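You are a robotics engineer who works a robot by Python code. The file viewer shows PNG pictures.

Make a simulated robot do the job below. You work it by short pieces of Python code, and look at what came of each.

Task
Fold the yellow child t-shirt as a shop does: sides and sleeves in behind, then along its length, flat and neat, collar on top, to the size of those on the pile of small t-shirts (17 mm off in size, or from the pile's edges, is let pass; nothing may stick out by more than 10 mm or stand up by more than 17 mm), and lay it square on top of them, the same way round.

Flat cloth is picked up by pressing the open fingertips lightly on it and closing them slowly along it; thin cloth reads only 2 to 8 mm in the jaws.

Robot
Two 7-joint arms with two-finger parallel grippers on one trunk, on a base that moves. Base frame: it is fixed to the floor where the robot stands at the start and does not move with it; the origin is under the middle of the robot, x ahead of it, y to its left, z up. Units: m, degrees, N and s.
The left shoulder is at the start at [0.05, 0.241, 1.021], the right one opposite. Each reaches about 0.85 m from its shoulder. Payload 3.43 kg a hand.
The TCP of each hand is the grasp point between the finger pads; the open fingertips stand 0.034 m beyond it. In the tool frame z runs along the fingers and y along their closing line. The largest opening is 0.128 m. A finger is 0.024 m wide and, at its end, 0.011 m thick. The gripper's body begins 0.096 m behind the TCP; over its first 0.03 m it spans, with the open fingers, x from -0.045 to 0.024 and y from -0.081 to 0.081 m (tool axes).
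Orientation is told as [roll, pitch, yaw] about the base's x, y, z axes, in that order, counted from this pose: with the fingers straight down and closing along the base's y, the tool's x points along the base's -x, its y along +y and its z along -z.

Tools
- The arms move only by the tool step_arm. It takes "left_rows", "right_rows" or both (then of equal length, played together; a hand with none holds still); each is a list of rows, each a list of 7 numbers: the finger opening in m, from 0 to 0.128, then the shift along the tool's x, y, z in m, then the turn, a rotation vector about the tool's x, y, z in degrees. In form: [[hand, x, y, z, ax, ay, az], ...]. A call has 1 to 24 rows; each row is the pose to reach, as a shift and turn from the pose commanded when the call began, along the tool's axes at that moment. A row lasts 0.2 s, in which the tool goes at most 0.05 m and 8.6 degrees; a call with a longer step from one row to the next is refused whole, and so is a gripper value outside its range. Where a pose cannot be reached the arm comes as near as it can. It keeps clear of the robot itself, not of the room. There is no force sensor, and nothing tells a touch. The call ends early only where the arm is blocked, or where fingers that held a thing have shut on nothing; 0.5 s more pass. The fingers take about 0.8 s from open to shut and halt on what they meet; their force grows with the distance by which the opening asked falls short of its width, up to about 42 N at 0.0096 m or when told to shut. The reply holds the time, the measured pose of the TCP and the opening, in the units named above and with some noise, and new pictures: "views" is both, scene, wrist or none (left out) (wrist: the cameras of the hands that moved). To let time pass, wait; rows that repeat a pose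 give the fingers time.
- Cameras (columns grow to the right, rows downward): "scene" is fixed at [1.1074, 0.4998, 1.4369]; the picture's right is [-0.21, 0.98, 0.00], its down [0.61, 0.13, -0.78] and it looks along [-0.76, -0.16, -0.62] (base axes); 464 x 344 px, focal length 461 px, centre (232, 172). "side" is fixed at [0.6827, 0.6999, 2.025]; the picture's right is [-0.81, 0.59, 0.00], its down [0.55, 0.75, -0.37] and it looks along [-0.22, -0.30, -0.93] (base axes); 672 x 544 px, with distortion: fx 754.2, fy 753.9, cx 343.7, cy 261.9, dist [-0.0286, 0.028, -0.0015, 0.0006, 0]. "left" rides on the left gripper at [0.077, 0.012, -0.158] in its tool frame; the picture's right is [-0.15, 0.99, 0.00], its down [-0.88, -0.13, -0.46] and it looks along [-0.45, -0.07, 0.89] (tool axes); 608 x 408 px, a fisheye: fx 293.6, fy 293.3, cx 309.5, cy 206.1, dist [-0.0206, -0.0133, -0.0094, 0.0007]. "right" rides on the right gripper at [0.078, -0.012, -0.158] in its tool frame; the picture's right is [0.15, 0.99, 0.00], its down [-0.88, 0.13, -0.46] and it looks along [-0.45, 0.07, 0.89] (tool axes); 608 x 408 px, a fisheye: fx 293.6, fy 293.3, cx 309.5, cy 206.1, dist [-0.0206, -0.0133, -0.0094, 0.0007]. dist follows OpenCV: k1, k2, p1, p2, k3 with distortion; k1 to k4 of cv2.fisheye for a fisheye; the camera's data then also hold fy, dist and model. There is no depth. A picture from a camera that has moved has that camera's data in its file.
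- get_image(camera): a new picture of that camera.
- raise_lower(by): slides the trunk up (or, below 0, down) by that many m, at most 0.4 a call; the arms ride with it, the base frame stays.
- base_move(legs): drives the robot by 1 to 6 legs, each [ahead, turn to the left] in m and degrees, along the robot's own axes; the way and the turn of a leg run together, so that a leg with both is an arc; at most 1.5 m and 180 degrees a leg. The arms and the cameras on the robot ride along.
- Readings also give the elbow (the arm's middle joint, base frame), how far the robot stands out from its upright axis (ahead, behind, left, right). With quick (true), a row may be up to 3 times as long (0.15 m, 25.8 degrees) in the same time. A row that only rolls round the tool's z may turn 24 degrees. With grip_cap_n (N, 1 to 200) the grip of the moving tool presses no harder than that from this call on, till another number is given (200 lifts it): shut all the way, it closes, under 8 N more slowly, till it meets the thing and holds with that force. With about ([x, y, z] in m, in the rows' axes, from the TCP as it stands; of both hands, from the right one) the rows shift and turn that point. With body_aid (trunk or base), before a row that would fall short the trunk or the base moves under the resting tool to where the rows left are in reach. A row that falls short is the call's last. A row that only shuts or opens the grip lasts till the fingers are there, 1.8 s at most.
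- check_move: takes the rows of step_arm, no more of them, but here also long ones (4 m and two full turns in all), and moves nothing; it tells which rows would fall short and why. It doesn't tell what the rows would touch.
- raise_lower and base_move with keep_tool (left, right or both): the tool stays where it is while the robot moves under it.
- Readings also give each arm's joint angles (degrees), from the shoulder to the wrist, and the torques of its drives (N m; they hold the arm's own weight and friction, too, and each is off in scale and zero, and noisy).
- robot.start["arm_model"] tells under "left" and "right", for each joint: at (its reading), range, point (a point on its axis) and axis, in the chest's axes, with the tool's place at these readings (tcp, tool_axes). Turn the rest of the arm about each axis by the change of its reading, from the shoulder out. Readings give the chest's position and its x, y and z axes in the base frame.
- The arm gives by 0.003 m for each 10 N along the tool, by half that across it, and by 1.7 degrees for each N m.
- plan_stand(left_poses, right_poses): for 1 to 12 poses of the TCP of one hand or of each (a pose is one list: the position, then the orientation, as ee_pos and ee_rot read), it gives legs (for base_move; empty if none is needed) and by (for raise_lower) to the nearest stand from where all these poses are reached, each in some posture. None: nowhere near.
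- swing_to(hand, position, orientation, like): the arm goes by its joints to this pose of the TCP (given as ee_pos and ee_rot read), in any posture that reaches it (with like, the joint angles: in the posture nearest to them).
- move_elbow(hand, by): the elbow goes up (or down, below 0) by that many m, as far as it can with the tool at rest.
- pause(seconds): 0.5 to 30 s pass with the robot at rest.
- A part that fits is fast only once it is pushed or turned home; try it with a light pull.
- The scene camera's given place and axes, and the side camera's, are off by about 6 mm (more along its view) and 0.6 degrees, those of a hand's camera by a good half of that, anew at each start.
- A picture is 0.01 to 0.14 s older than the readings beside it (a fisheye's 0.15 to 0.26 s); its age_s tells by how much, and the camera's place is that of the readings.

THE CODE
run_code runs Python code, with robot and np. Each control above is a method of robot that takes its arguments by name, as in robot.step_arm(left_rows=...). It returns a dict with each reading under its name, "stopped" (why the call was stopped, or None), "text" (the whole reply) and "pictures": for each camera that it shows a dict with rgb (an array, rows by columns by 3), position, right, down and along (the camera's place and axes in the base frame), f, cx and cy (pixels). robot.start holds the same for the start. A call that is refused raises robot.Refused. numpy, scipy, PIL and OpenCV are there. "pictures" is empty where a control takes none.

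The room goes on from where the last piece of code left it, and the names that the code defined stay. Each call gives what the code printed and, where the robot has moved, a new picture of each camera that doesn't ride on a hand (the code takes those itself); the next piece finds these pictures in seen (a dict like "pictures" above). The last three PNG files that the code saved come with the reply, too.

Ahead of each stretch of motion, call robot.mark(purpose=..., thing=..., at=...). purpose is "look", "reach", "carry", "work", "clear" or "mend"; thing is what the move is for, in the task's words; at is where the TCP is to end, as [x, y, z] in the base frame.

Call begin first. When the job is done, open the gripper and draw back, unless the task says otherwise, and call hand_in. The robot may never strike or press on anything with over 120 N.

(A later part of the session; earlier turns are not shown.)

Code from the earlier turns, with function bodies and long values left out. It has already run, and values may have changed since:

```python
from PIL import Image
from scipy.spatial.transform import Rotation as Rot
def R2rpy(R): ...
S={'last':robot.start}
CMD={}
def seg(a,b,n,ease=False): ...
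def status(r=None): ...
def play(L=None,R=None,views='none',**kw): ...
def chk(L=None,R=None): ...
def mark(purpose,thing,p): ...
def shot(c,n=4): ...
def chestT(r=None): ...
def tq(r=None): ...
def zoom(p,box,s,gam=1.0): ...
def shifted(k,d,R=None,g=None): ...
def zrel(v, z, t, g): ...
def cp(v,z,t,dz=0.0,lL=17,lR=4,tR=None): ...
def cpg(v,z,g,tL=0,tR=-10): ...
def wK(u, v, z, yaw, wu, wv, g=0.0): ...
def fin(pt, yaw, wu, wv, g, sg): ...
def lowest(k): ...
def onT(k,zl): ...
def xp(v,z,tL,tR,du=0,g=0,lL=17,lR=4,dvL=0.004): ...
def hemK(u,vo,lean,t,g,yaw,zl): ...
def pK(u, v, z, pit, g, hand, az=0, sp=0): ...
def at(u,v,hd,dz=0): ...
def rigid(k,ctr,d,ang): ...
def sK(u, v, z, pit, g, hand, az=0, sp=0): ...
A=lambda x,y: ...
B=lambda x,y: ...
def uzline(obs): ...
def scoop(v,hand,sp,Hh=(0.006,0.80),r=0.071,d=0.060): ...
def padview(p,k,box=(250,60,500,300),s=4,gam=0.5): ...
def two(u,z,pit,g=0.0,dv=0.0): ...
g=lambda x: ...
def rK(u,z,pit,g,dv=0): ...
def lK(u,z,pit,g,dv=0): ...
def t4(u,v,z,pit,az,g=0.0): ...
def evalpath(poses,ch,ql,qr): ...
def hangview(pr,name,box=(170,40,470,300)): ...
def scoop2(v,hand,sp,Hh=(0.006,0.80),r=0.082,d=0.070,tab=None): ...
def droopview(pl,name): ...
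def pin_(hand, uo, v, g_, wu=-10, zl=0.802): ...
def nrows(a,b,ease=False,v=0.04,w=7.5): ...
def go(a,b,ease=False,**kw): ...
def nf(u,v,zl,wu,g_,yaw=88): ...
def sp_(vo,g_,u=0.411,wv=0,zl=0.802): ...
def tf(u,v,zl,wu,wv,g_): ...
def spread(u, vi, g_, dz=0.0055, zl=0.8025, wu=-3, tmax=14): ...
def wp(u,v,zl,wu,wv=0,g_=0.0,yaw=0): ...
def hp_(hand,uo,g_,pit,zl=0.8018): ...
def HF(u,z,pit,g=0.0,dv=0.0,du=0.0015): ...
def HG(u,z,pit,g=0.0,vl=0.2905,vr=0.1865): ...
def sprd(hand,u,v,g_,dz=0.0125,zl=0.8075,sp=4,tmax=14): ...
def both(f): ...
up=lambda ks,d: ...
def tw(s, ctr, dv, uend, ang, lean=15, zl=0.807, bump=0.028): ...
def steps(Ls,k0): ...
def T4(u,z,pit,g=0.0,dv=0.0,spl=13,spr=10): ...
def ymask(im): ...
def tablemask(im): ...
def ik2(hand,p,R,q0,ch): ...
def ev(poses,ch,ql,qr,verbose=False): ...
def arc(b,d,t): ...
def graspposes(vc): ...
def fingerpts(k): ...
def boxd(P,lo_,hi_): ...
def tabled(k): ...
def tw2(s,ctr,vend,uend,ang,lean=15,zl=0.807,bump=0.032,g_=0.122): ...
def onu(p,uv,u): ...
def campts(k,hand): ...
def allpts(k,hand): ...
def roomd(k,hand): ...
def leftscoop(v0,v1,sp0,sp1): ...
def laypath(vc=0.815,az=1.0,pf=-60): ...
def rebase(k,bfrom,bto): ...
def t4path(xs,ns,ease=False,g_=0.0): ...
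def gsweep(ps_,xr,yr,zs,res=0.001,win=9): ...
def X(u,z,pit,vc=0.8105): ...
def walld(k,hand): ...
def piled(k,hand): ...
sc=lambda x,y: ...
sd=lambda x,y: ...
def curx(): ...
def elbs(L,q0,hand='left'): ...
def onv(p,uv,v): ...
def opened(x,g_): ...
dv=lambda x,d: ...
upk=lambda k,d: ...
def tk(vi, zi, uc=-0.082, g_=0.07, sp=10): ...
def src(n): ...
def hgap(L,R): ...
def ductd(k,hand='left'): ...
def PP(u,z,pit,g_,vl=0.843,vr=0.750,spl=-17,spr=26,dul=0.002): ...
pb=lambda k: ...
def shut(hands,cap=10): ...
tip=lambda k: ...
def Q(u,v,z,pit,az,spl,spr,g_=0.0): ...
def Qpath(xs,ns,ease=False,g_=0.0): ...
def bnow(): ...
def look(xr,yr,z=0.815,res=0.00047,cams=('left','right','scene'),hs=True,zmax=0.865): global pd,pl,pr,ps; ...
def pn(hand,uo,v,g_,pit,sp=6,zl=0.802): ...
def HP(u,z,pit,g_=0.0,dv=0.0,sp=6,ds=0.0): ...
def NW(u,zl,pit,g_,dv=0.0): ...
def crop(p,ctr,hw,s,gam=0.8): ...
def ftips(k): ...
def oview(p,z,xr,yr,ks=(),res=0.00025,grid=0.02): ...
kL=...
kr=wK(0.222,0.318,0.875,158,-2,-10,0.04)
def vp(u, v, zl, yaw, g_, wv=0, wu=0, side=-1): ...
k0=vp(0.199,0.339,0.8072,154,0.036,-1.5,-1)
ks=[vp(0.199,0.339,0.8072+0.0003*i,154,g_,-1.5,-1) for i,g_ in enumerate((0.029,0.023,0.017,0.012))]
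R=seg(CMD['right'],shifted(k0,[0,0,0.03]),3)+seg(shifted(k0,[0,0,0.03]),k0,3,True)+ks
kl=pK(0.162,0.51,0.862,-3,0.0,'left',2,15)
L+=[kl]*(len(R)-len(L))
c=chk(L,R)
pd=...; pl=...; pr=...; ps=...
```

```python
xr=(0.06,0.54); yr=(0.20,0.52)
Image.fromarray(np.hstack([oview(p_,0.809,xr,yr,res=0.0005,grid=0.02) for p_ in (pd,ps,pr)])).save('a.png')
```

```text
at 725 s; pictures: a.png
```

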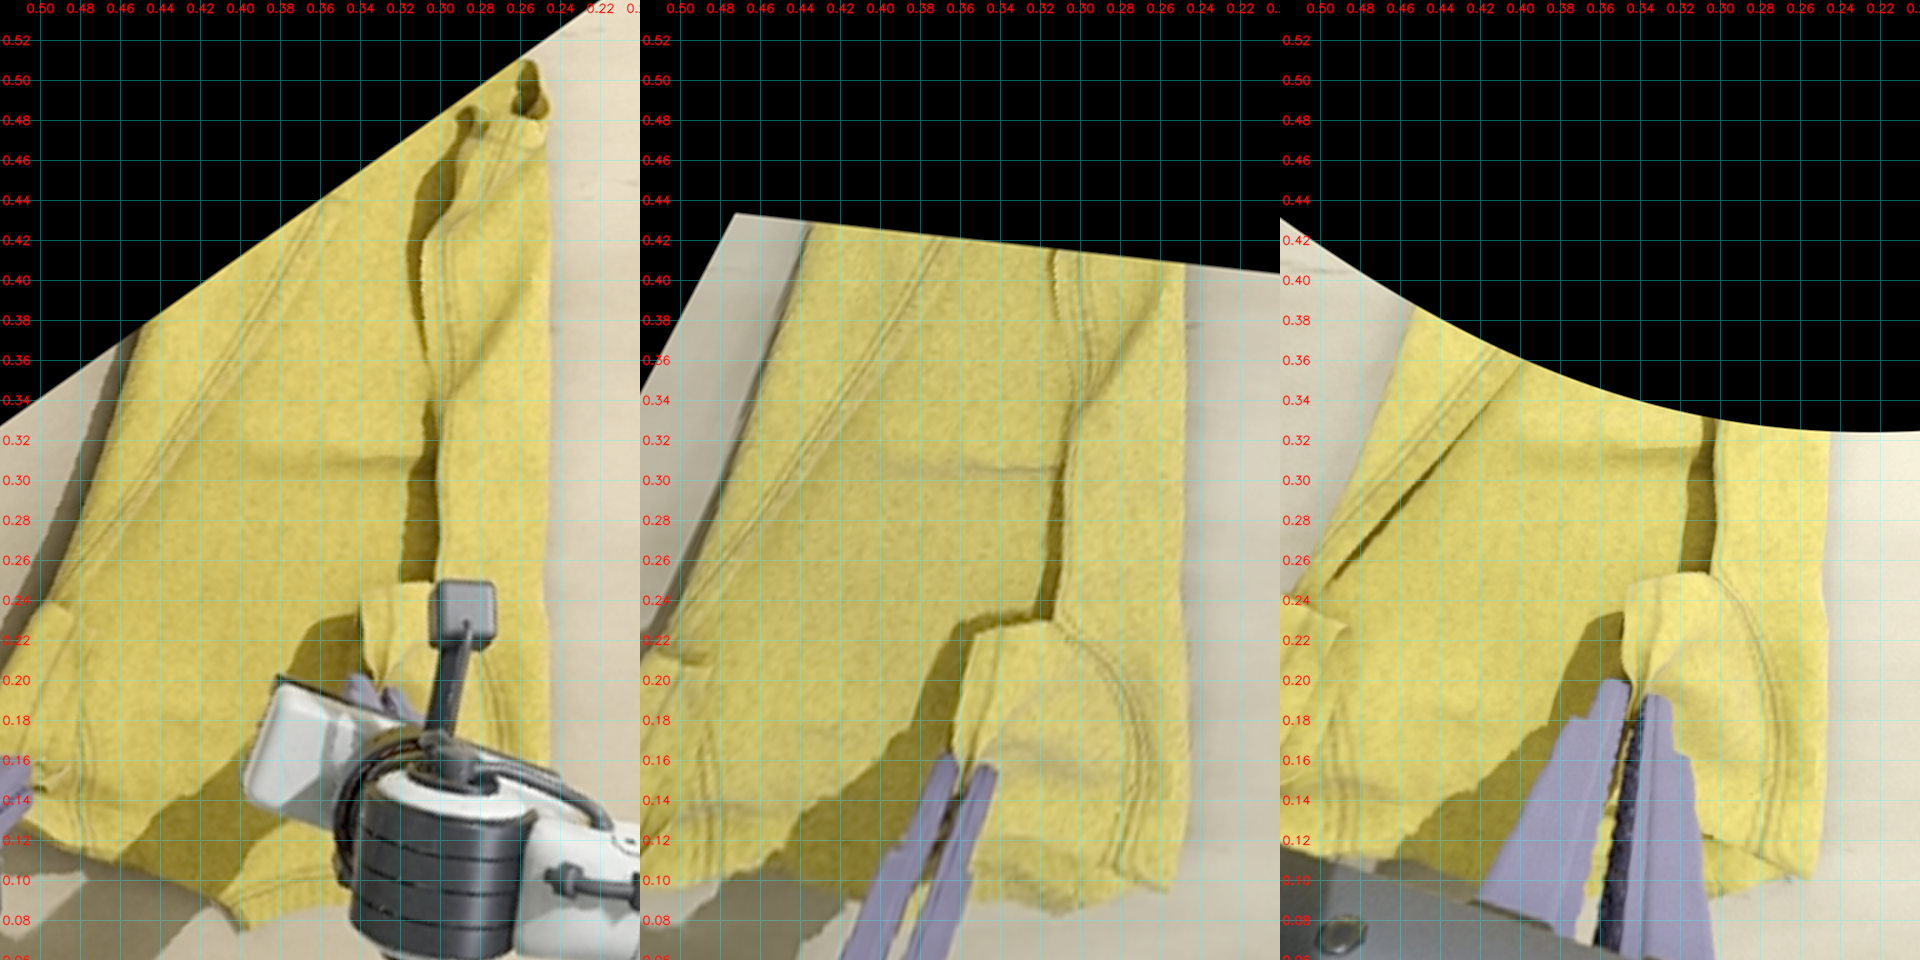

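```python
ks=[wK(0.196,0.330,0.908,166,-1,-2),wK(0.195,0.355,0.892,163,-1,1),wK(0.195,0.376,0.858,160,-1,3),wK(0.195,0.388,0.824,158,-1,4)]
kl=pK(0.158,0.515,0.848,-3,0.0,'left',2,20)
R=seg(CMD['right'],ks[0],4)+seg(ks[0],ks[1],2)+seg(ks[1],ks[2],3)+seg(ks[2],ks[3],3)
L=seg(CMD['left'],kl,6,True); L+=[kl]*(len(R)-len(L))
print(steps(R,CMD['right']),hgap(L,R),min(roomd(k,'left') for k in L))
c=chk(L,R)
if 'every row is in reach' in c['text'] and hgap(L,R)>0.01:
    r=play(L,R); status()
    pl=shot('left');pr=shot('right');pd=shot('side');ps=shot('scene')
    Image.fromarray(np.hstack([oview(p_,0.809,xr,yr,res=0.0005,grid=0.02) for p_ in (pd,ps,pr)])).save('a.png')
```

```text
(np.float64(0.01560180313375472), np.float64(2.111908601290083)) 0.030055385098343268 0.04232568748205556
every row is in reach
left T [0.1557 0.5262 0.8795] err [-0.2 -0.3 -0.4] rpy [  3.2 -19.9 -89.3] w 0.0026 q [81.6, 66.7, -104.6, 123.2, 83.0, -54.7, -32.7] elb [-0.0195  0.8438  1.192 ]
right T [0.1947 0.3906 0.8572] err [ 0.3  0.2 -0.7] rpy [  3.2   2.4 157.9] w 0.0059 q [73.5, -2.0, -93.6, 79.7, 72.7, -87.9, -75.3] elb [0.1324 0.1135 1.128 ]
t 727.8 base T [-0.214   0.3281] -0.5 chest z 1.2171 out [0.5, 0.28, 0.58, 0.29] stopped None
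at 728 s; pictures: scene, side, a.png
```

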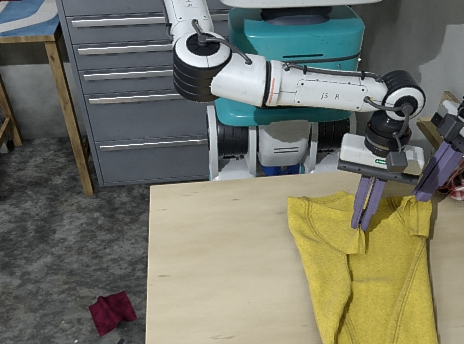

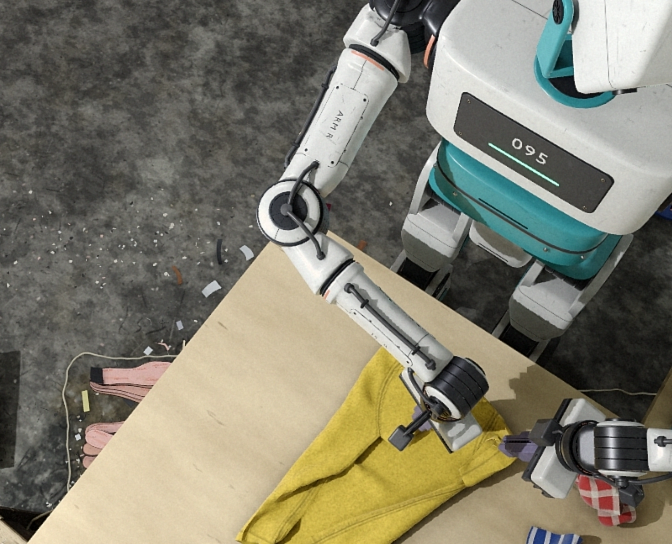

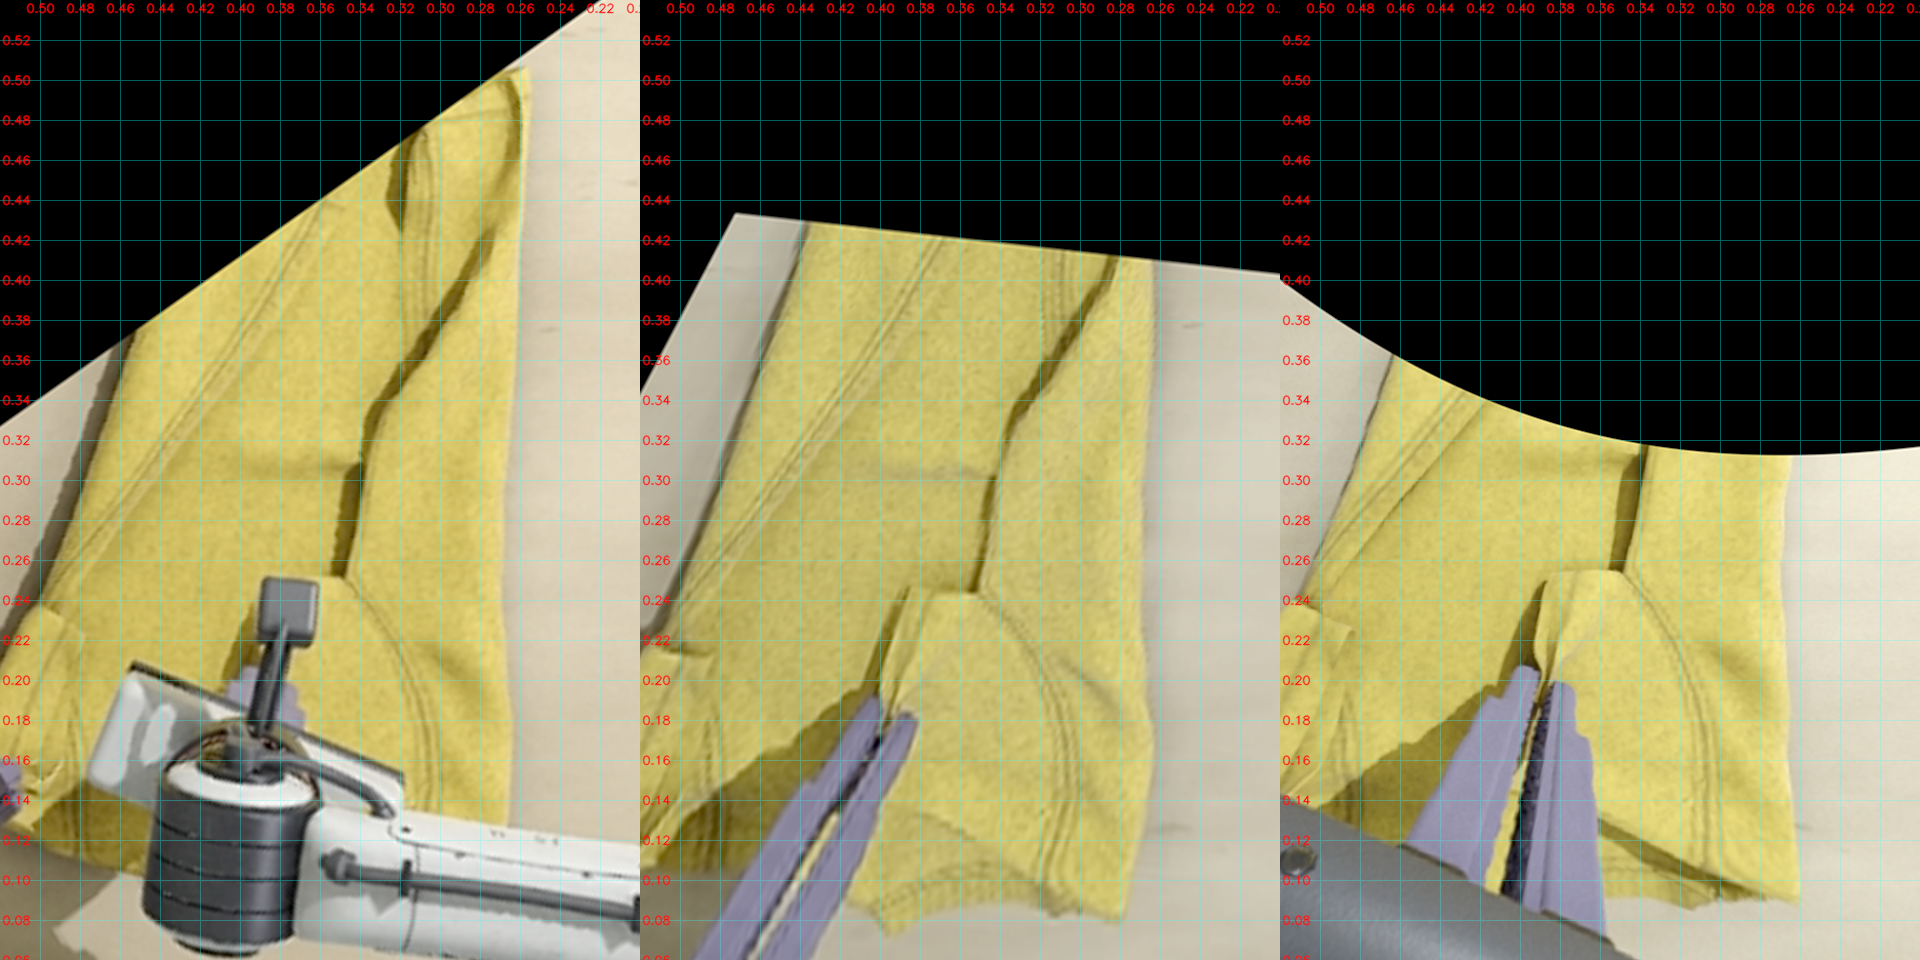

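```python
ks=[wK(0.195,0.388,0.8185,158,-1,3),vp(0.193,0.383,0.8145,158,0.024,-1,-1),vp(0.204,0.409,0.8135,158,0.024,-4,-1),vp(0.208,0.408,0.85,156,0.024,-6,-1)]
kr=pK(0.40,0.255,0.90,-16,0.035,'right',0,14)
R=seg(CMD['right'],ks[0],1)+seg(ks[0],ks[1],3)+seg(ks[1],ks[2],3)+seg(ks[2],ks[3],2)+go(ks[3],kr,True,w=8)
L=[CMD['left']]*len(R)
print(len(R),steps(R,CMD['right']),hgap(L,R))
c=chk(None,R)
if 'every row is in reach' in c['text'] and hgap(L,R)>0.01:
    mark('mend','right sleeve of the yellow t-shirt: let the cuff go',ks[2]['p'])
    r=play(None,R,grip_cap_n=200); status()
    pl=shot('left');pr=shot('right');pd=shot('side');ps=shot('scene')
    Image.fromarray(np.hstack([oview(p_,0.811,xr,yr,res=0.0005,grid=0.02) for p_ in (pd,ps,pr)])).save('a.png')
    Image.fromarray(zoom(pl,(130,40,500,320),4,0.7)).save('b.png')
```

```text
20 (np.float64(0.029122495822477865), np.float64(7.612992194959415)) 0.019045531857944803
every row is in reach
left T [0.1557 0.5262 0.8795] err [-0.2 -0.3 -0.4] rpy [  3.2 -19.9 -89.2] w 0.0026 q [81.6, 66.7, -104.6, 123.2, 82.9, -54.7, -32.7] elb [-0.0195  0.8438  1.192 ]
right T [0.3912 0.2466 0.9309] err [ 0.3 -0.2 -0.8] rpy [-16.3 -13.7  94.1] w 0.034 q [73.3, 23.6, -75.3, 75.1, 71.2, -72.3, -43.4] elb [ 0.1156 -0.0233  1.139 ]
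t 732.1 base T [-0.214   0.3281] -0.5 chest z 1.2176 out [0.64, 0.28, 0.58, 0.42] stopped None
at 732 s; pictures: scene, side, a.png, b.png
```

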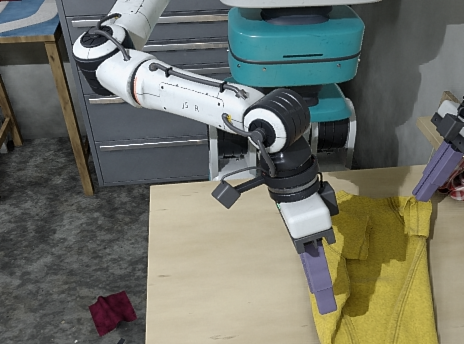

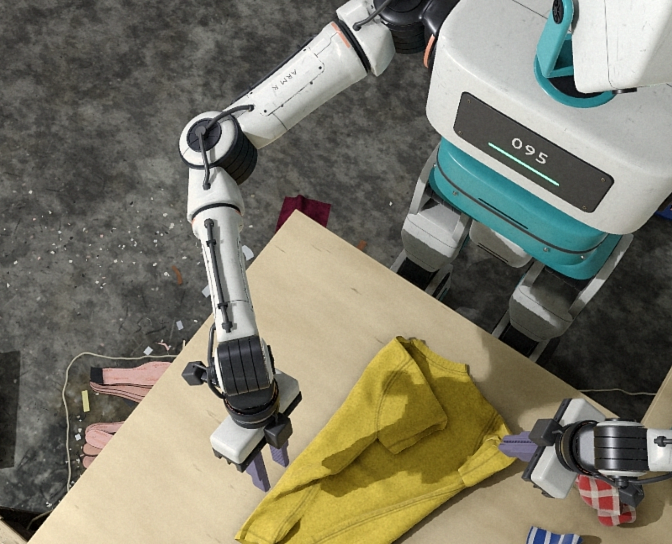

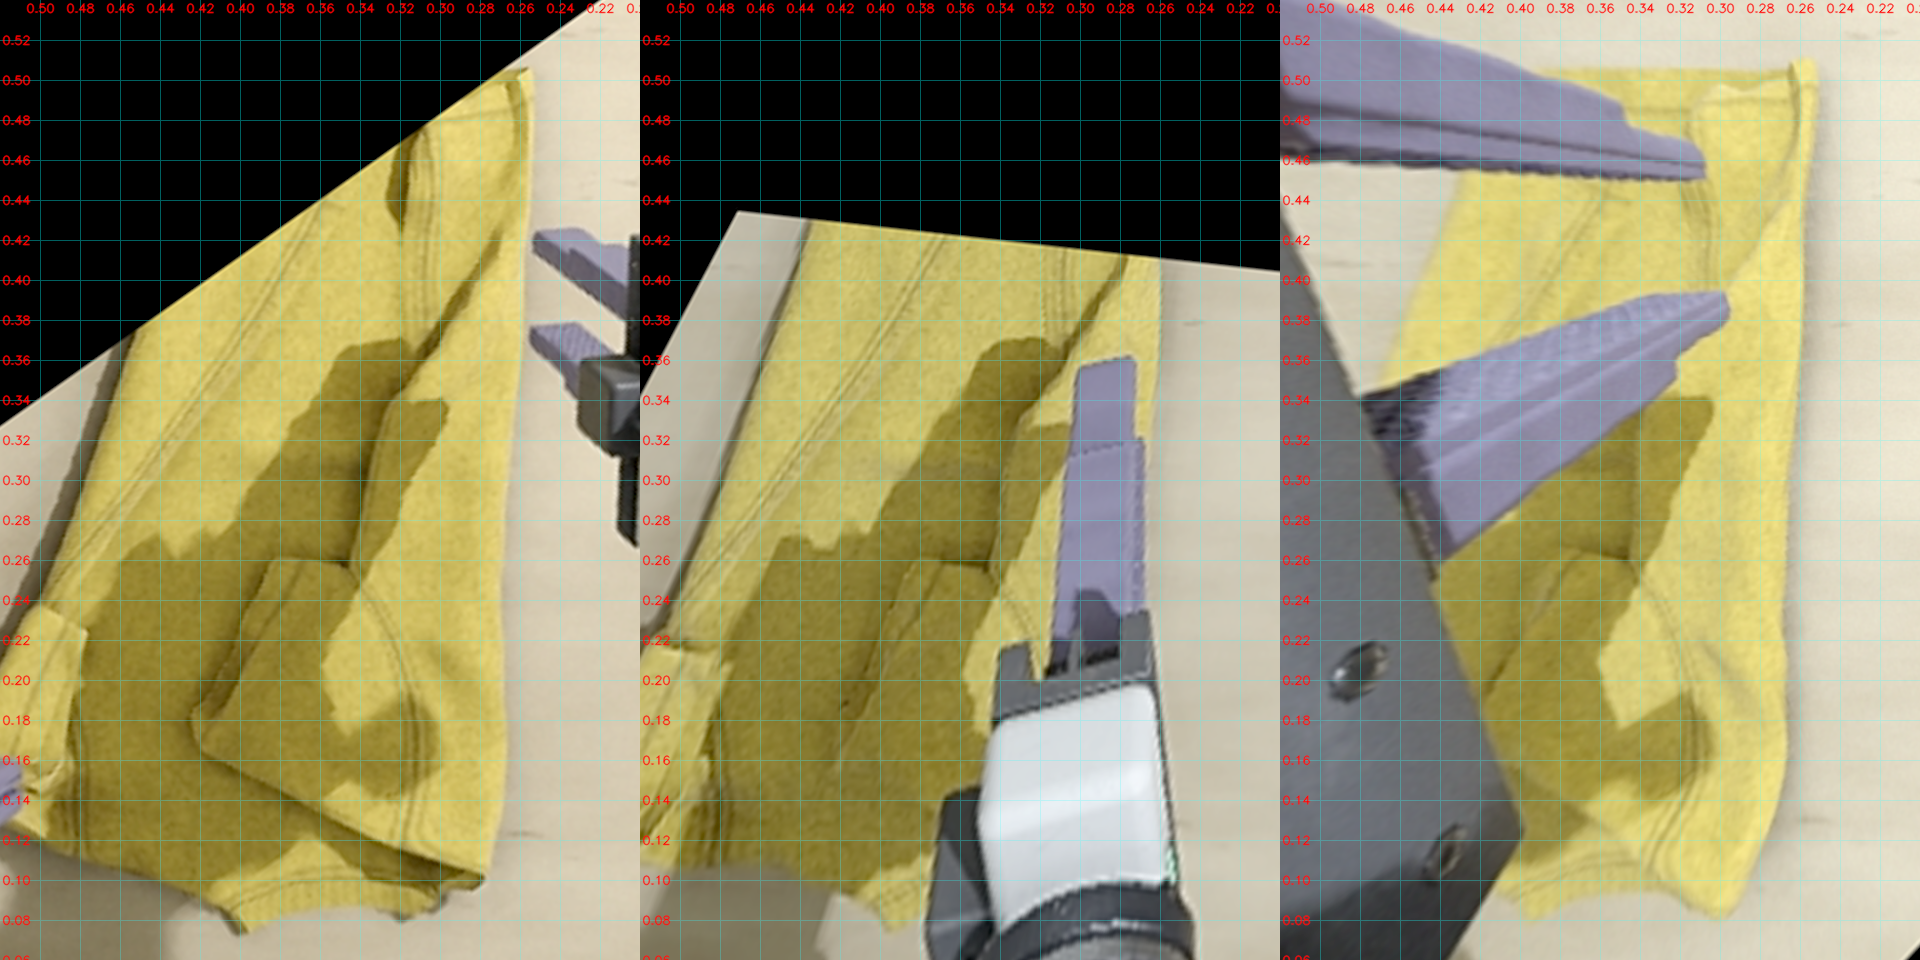

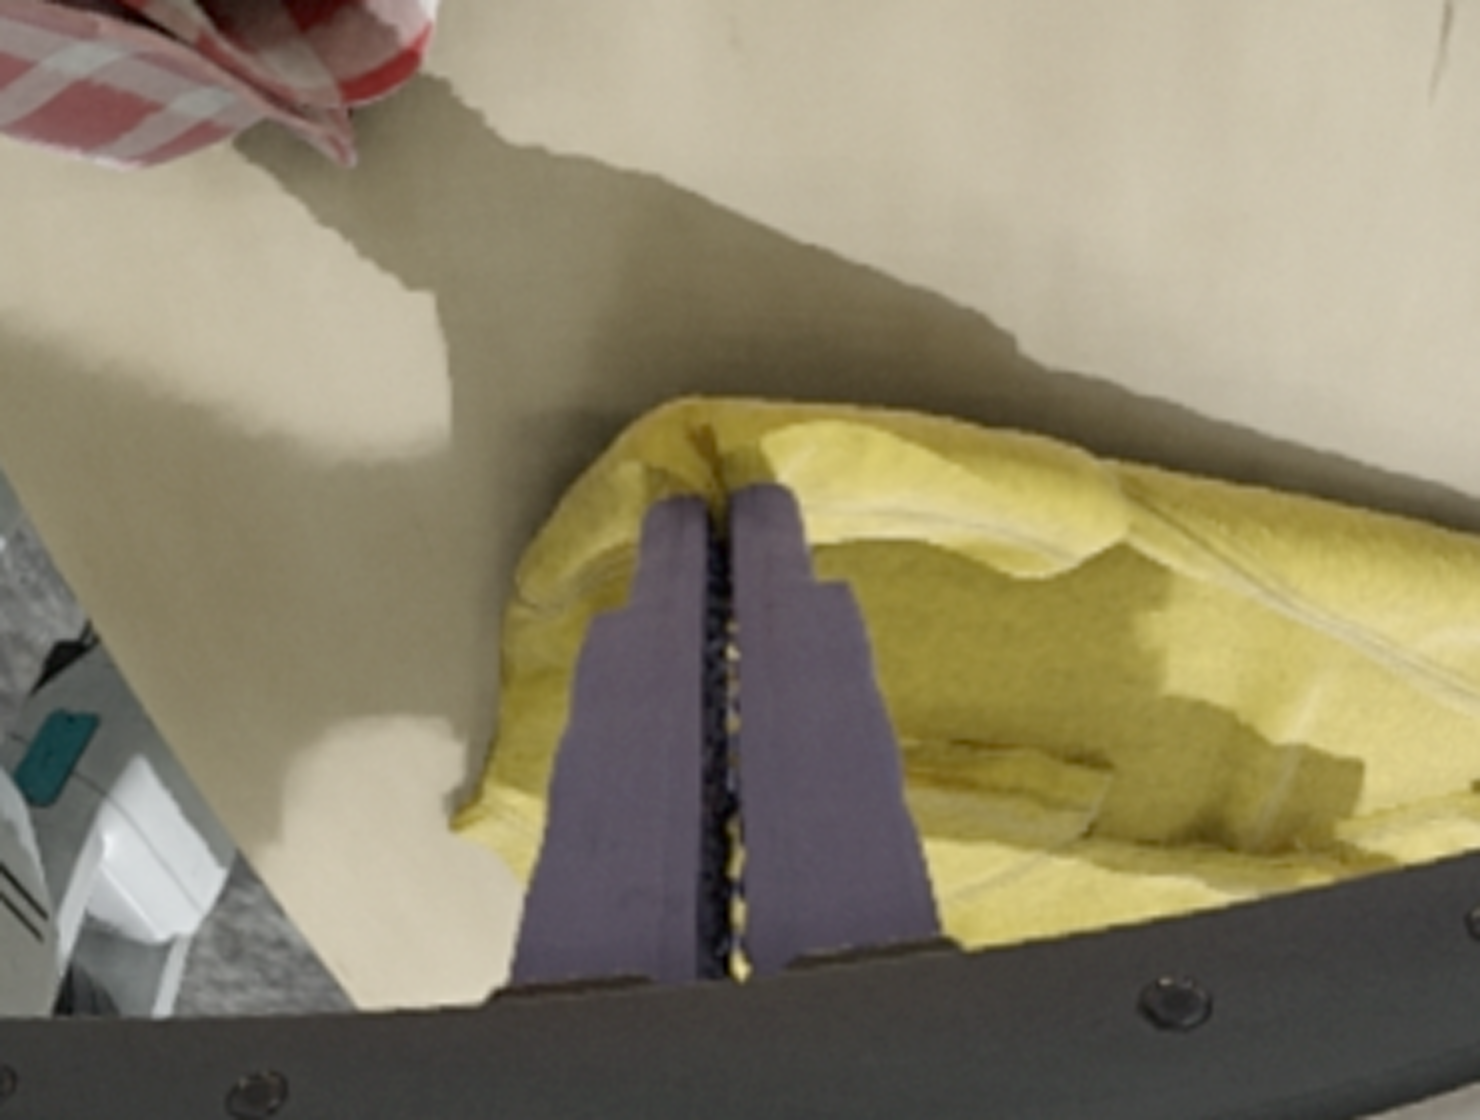

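```python
ks=[pK(0.156,0.487,0.895,-3,0.0,'left',2,17),pK(0.154,0.432,0.926,-3,0.0,'left',2,10),pK(0.155,0.378,0.908,-3,0.0,'left',2,5),pK(0.158,0.338,0.872,-3,0.0,'left',2,4),pK(0.161,0.316,0.836,-3,0.0,'left',2,5)]
L=[];a=CMD['left']
for k,n_ in zip(ks,[3,3,3,3,3]): L+=seg(a,k,n_); a=k
print(steps(L,CMD['left']),hgap(L,[CMD['right']]*len(L)))
c=chk(L)
if 'every row is in reach' in c['text']:
    mark('mend','left sleeve of the yellow t-shirt: fold it in again, further',ks[-1]['p'])
    r=play(L,grip_cap_n=10); status()
    pl=shot('left');pr=shot('right');pd=shot('side');ps=shot('scene')
    Image.fromarray(np.hstack([oview(p_,0.811,xr,yr,res=0.0005,grid=0.02) for p_ in (pd,ps,pl)])).save('a.png')
    Image.fromarray(zoom(pl,(130,0,540,280),4,0.7)).save('b.png')
```

```text
(np.float64(0.022387557883563603), np.float64(2.3333333333333357)) 0.054351556007302196
every row is in reach
left T [0.1586 0.3182 0.8693] err [-0.5 -0.7 -0.5] rpy [  2.8  -4.8 -88.4] w 0.003 q [84.0, 15.3, -104.8, 105.8, 76.3, -71.5, 5.8] elb [0.143  0.6283 1.18  ]
right T [0.3912 0.2469 0.9309] err [ 0.3  0.1 -0.8] rpy [-16.4 -13.6  94.2] w 0.034 q [73.4, 23.6, -75.3, 75.1, 71.1, -72.4, -43.4] elb [ 0.1156 -0.0233  1.139 ]
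t 735.7 base T [-0.214   0.3281] -0.5 chest z 1.2173 out [0.64, 0.28, 0.36, 0.42] stopped None
at 736 s; pictures: scene, side, a.png, b.png
```

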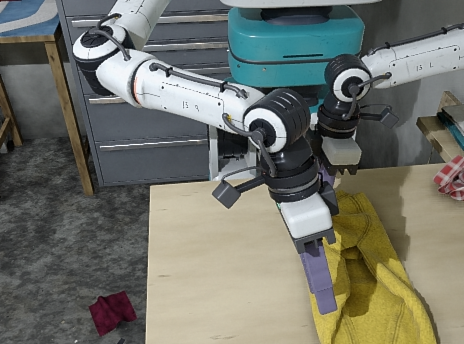

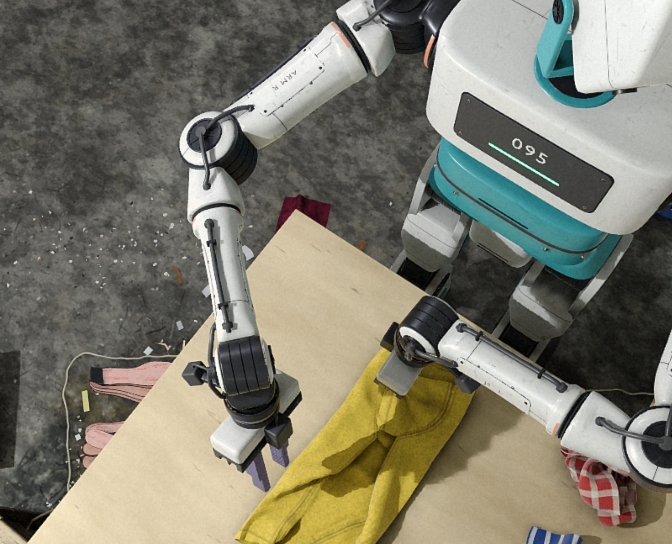

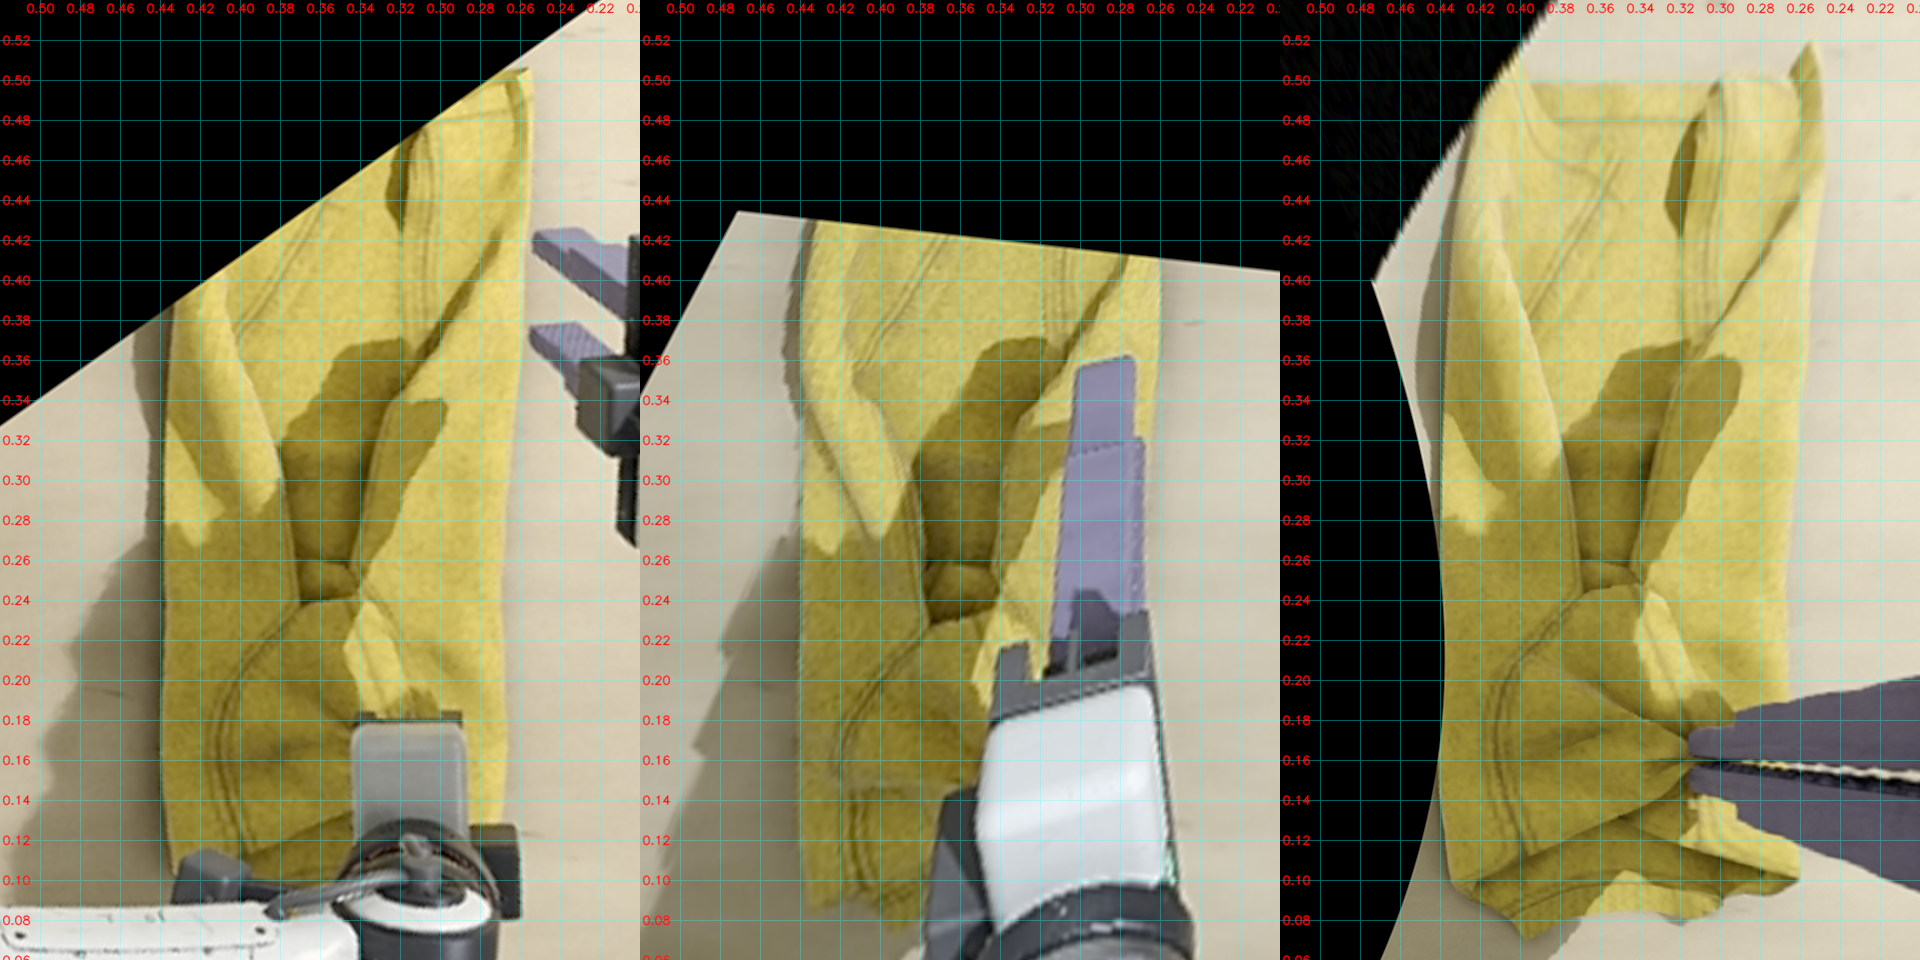

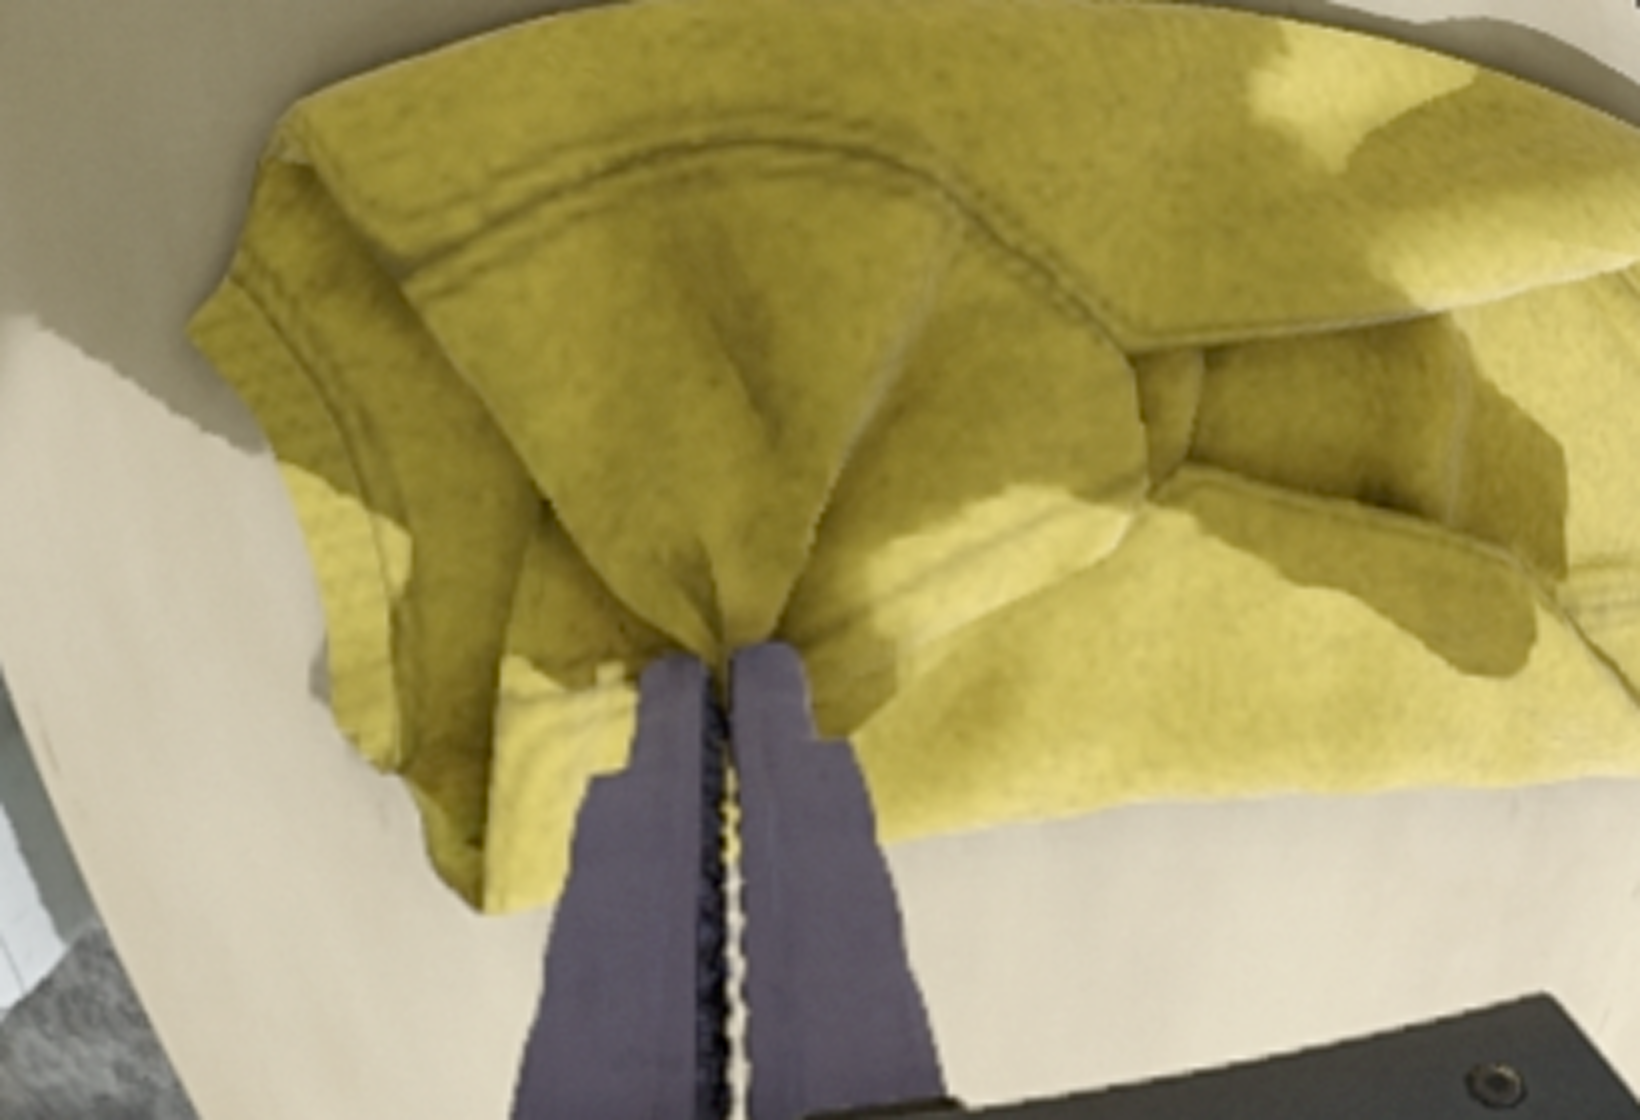

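```python
def ff(u,v,zl,pit,g_,hand='left',az=2,sp=5):
    # (u,v): inner tip edge of the far finger
    k=pK(u,v,0.81,pit,g_,hand,az,sp); n=Rot.from_euler('z',az,degrees=True).as_matrix()@Rot.from_euler('y',pit,degrees=True).as_matrix()@np.array([-1.,0,0])
    return onT(shifted(k,n*g_/2),zl)
ks=[pK(0.158,0.313,0.827,0,0.0,'left',2,5),ff(0.162,0.313,0.820,5,0.026),ff(0.135,0.313,0.8185,6,0.026),ff(0.135,0.322,0.85,3,0.04)]
kp=onT(pK(0.163,0.353,0.81,-2.2,0.10,'left',0,2),0.8022)
kd=shifted(kp,[-0.045,-0.012,0])
L=seg(CMD['left'],ks[0],2)+seg(ks[0],ks[1],3)+seg(ks[1],ks[2],3)+seg(ks[2],ks[3],2)+seg(ks[3],shifted(kp,[0,0,0.04]),3)+seg(shifted(kp,[0,0,0.04]),kp,4,True)
L2=seg(kp,kd,6,True)
kr=pK(0.39,0.24,0.915,-14,0.035,'right',0,16)
R=seg(CMD['right'],kr,4); R+=[kr]*(len(L)+len(L2)-4)
print([np.round(f.mean(0),4) for f in ftips(kp)],steps(L+L2,CMD['left']),hgap(L+L2,R))
c=chk(L+L2)
if 'every row is in reach' in c['text']:
    mark('mend','left sleeve of the yellow t-shirt: let go, then slide the strip nearer',kd['p'])
    r=play(L,grip_cap_n=200); tq()
    r=play(L2); status()
    pl=shot('left');pr=shot('right');pd=shot('side');ps=shot('scene')
    xr=(0.01,0.49)
    Image.fromarray(np.hstack([oview(p_,0.811,xr,yr,res=0.0005,grid=0.02) for p_ in (pd,pr,pl)])).save('a.png')
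    Image.fromarray(zoom(pl,(100,30,520,330),4,0.7)).save('b.png')
```

```text
[array([0.1075, 0.353 , 0.8028]), array([0.2185, 0.353 , 0.8071])] (np.float64(0.01817492294346068), np.float64(2.1111862268454753)) 0.0543722457434623
every row is in reach
tq [12.67, 0.84, 5.62, 2.18, -0.08, 0.35, 0.09] [15.55, 0.37, 6.24, 0.94, 0.0, 0.48, -0.01]
left T [0.116  0.3422 0.8389] err [-0.7 -0.  -0. ] rpy [  2.4  -2.  -90.3] w 0.1003 q [81.3, 16.6, -109.2, 112.6, 70.5, -72.1, 11.0] elb [0.1392 0.6359 1.164 ]
right T [0.3913 0.2469 0.9311] err [ 0.4  0.1 -0.6] rpy [-16.4 -13.6  94.2] w 0.034 q [73.4, 23.6, -75.3, 75.1, 71.1, -72.4, -43.4] elb [ 0.1156 -0.0233  1.138 ]
t 741.2 base T [-0.214   0.3281] -0.5 chest z 1.2168 out [0.64, 0.28, 0.37, 0.42] stopped None
at 742 s; pictures: scene, side, a.png, b.png
```

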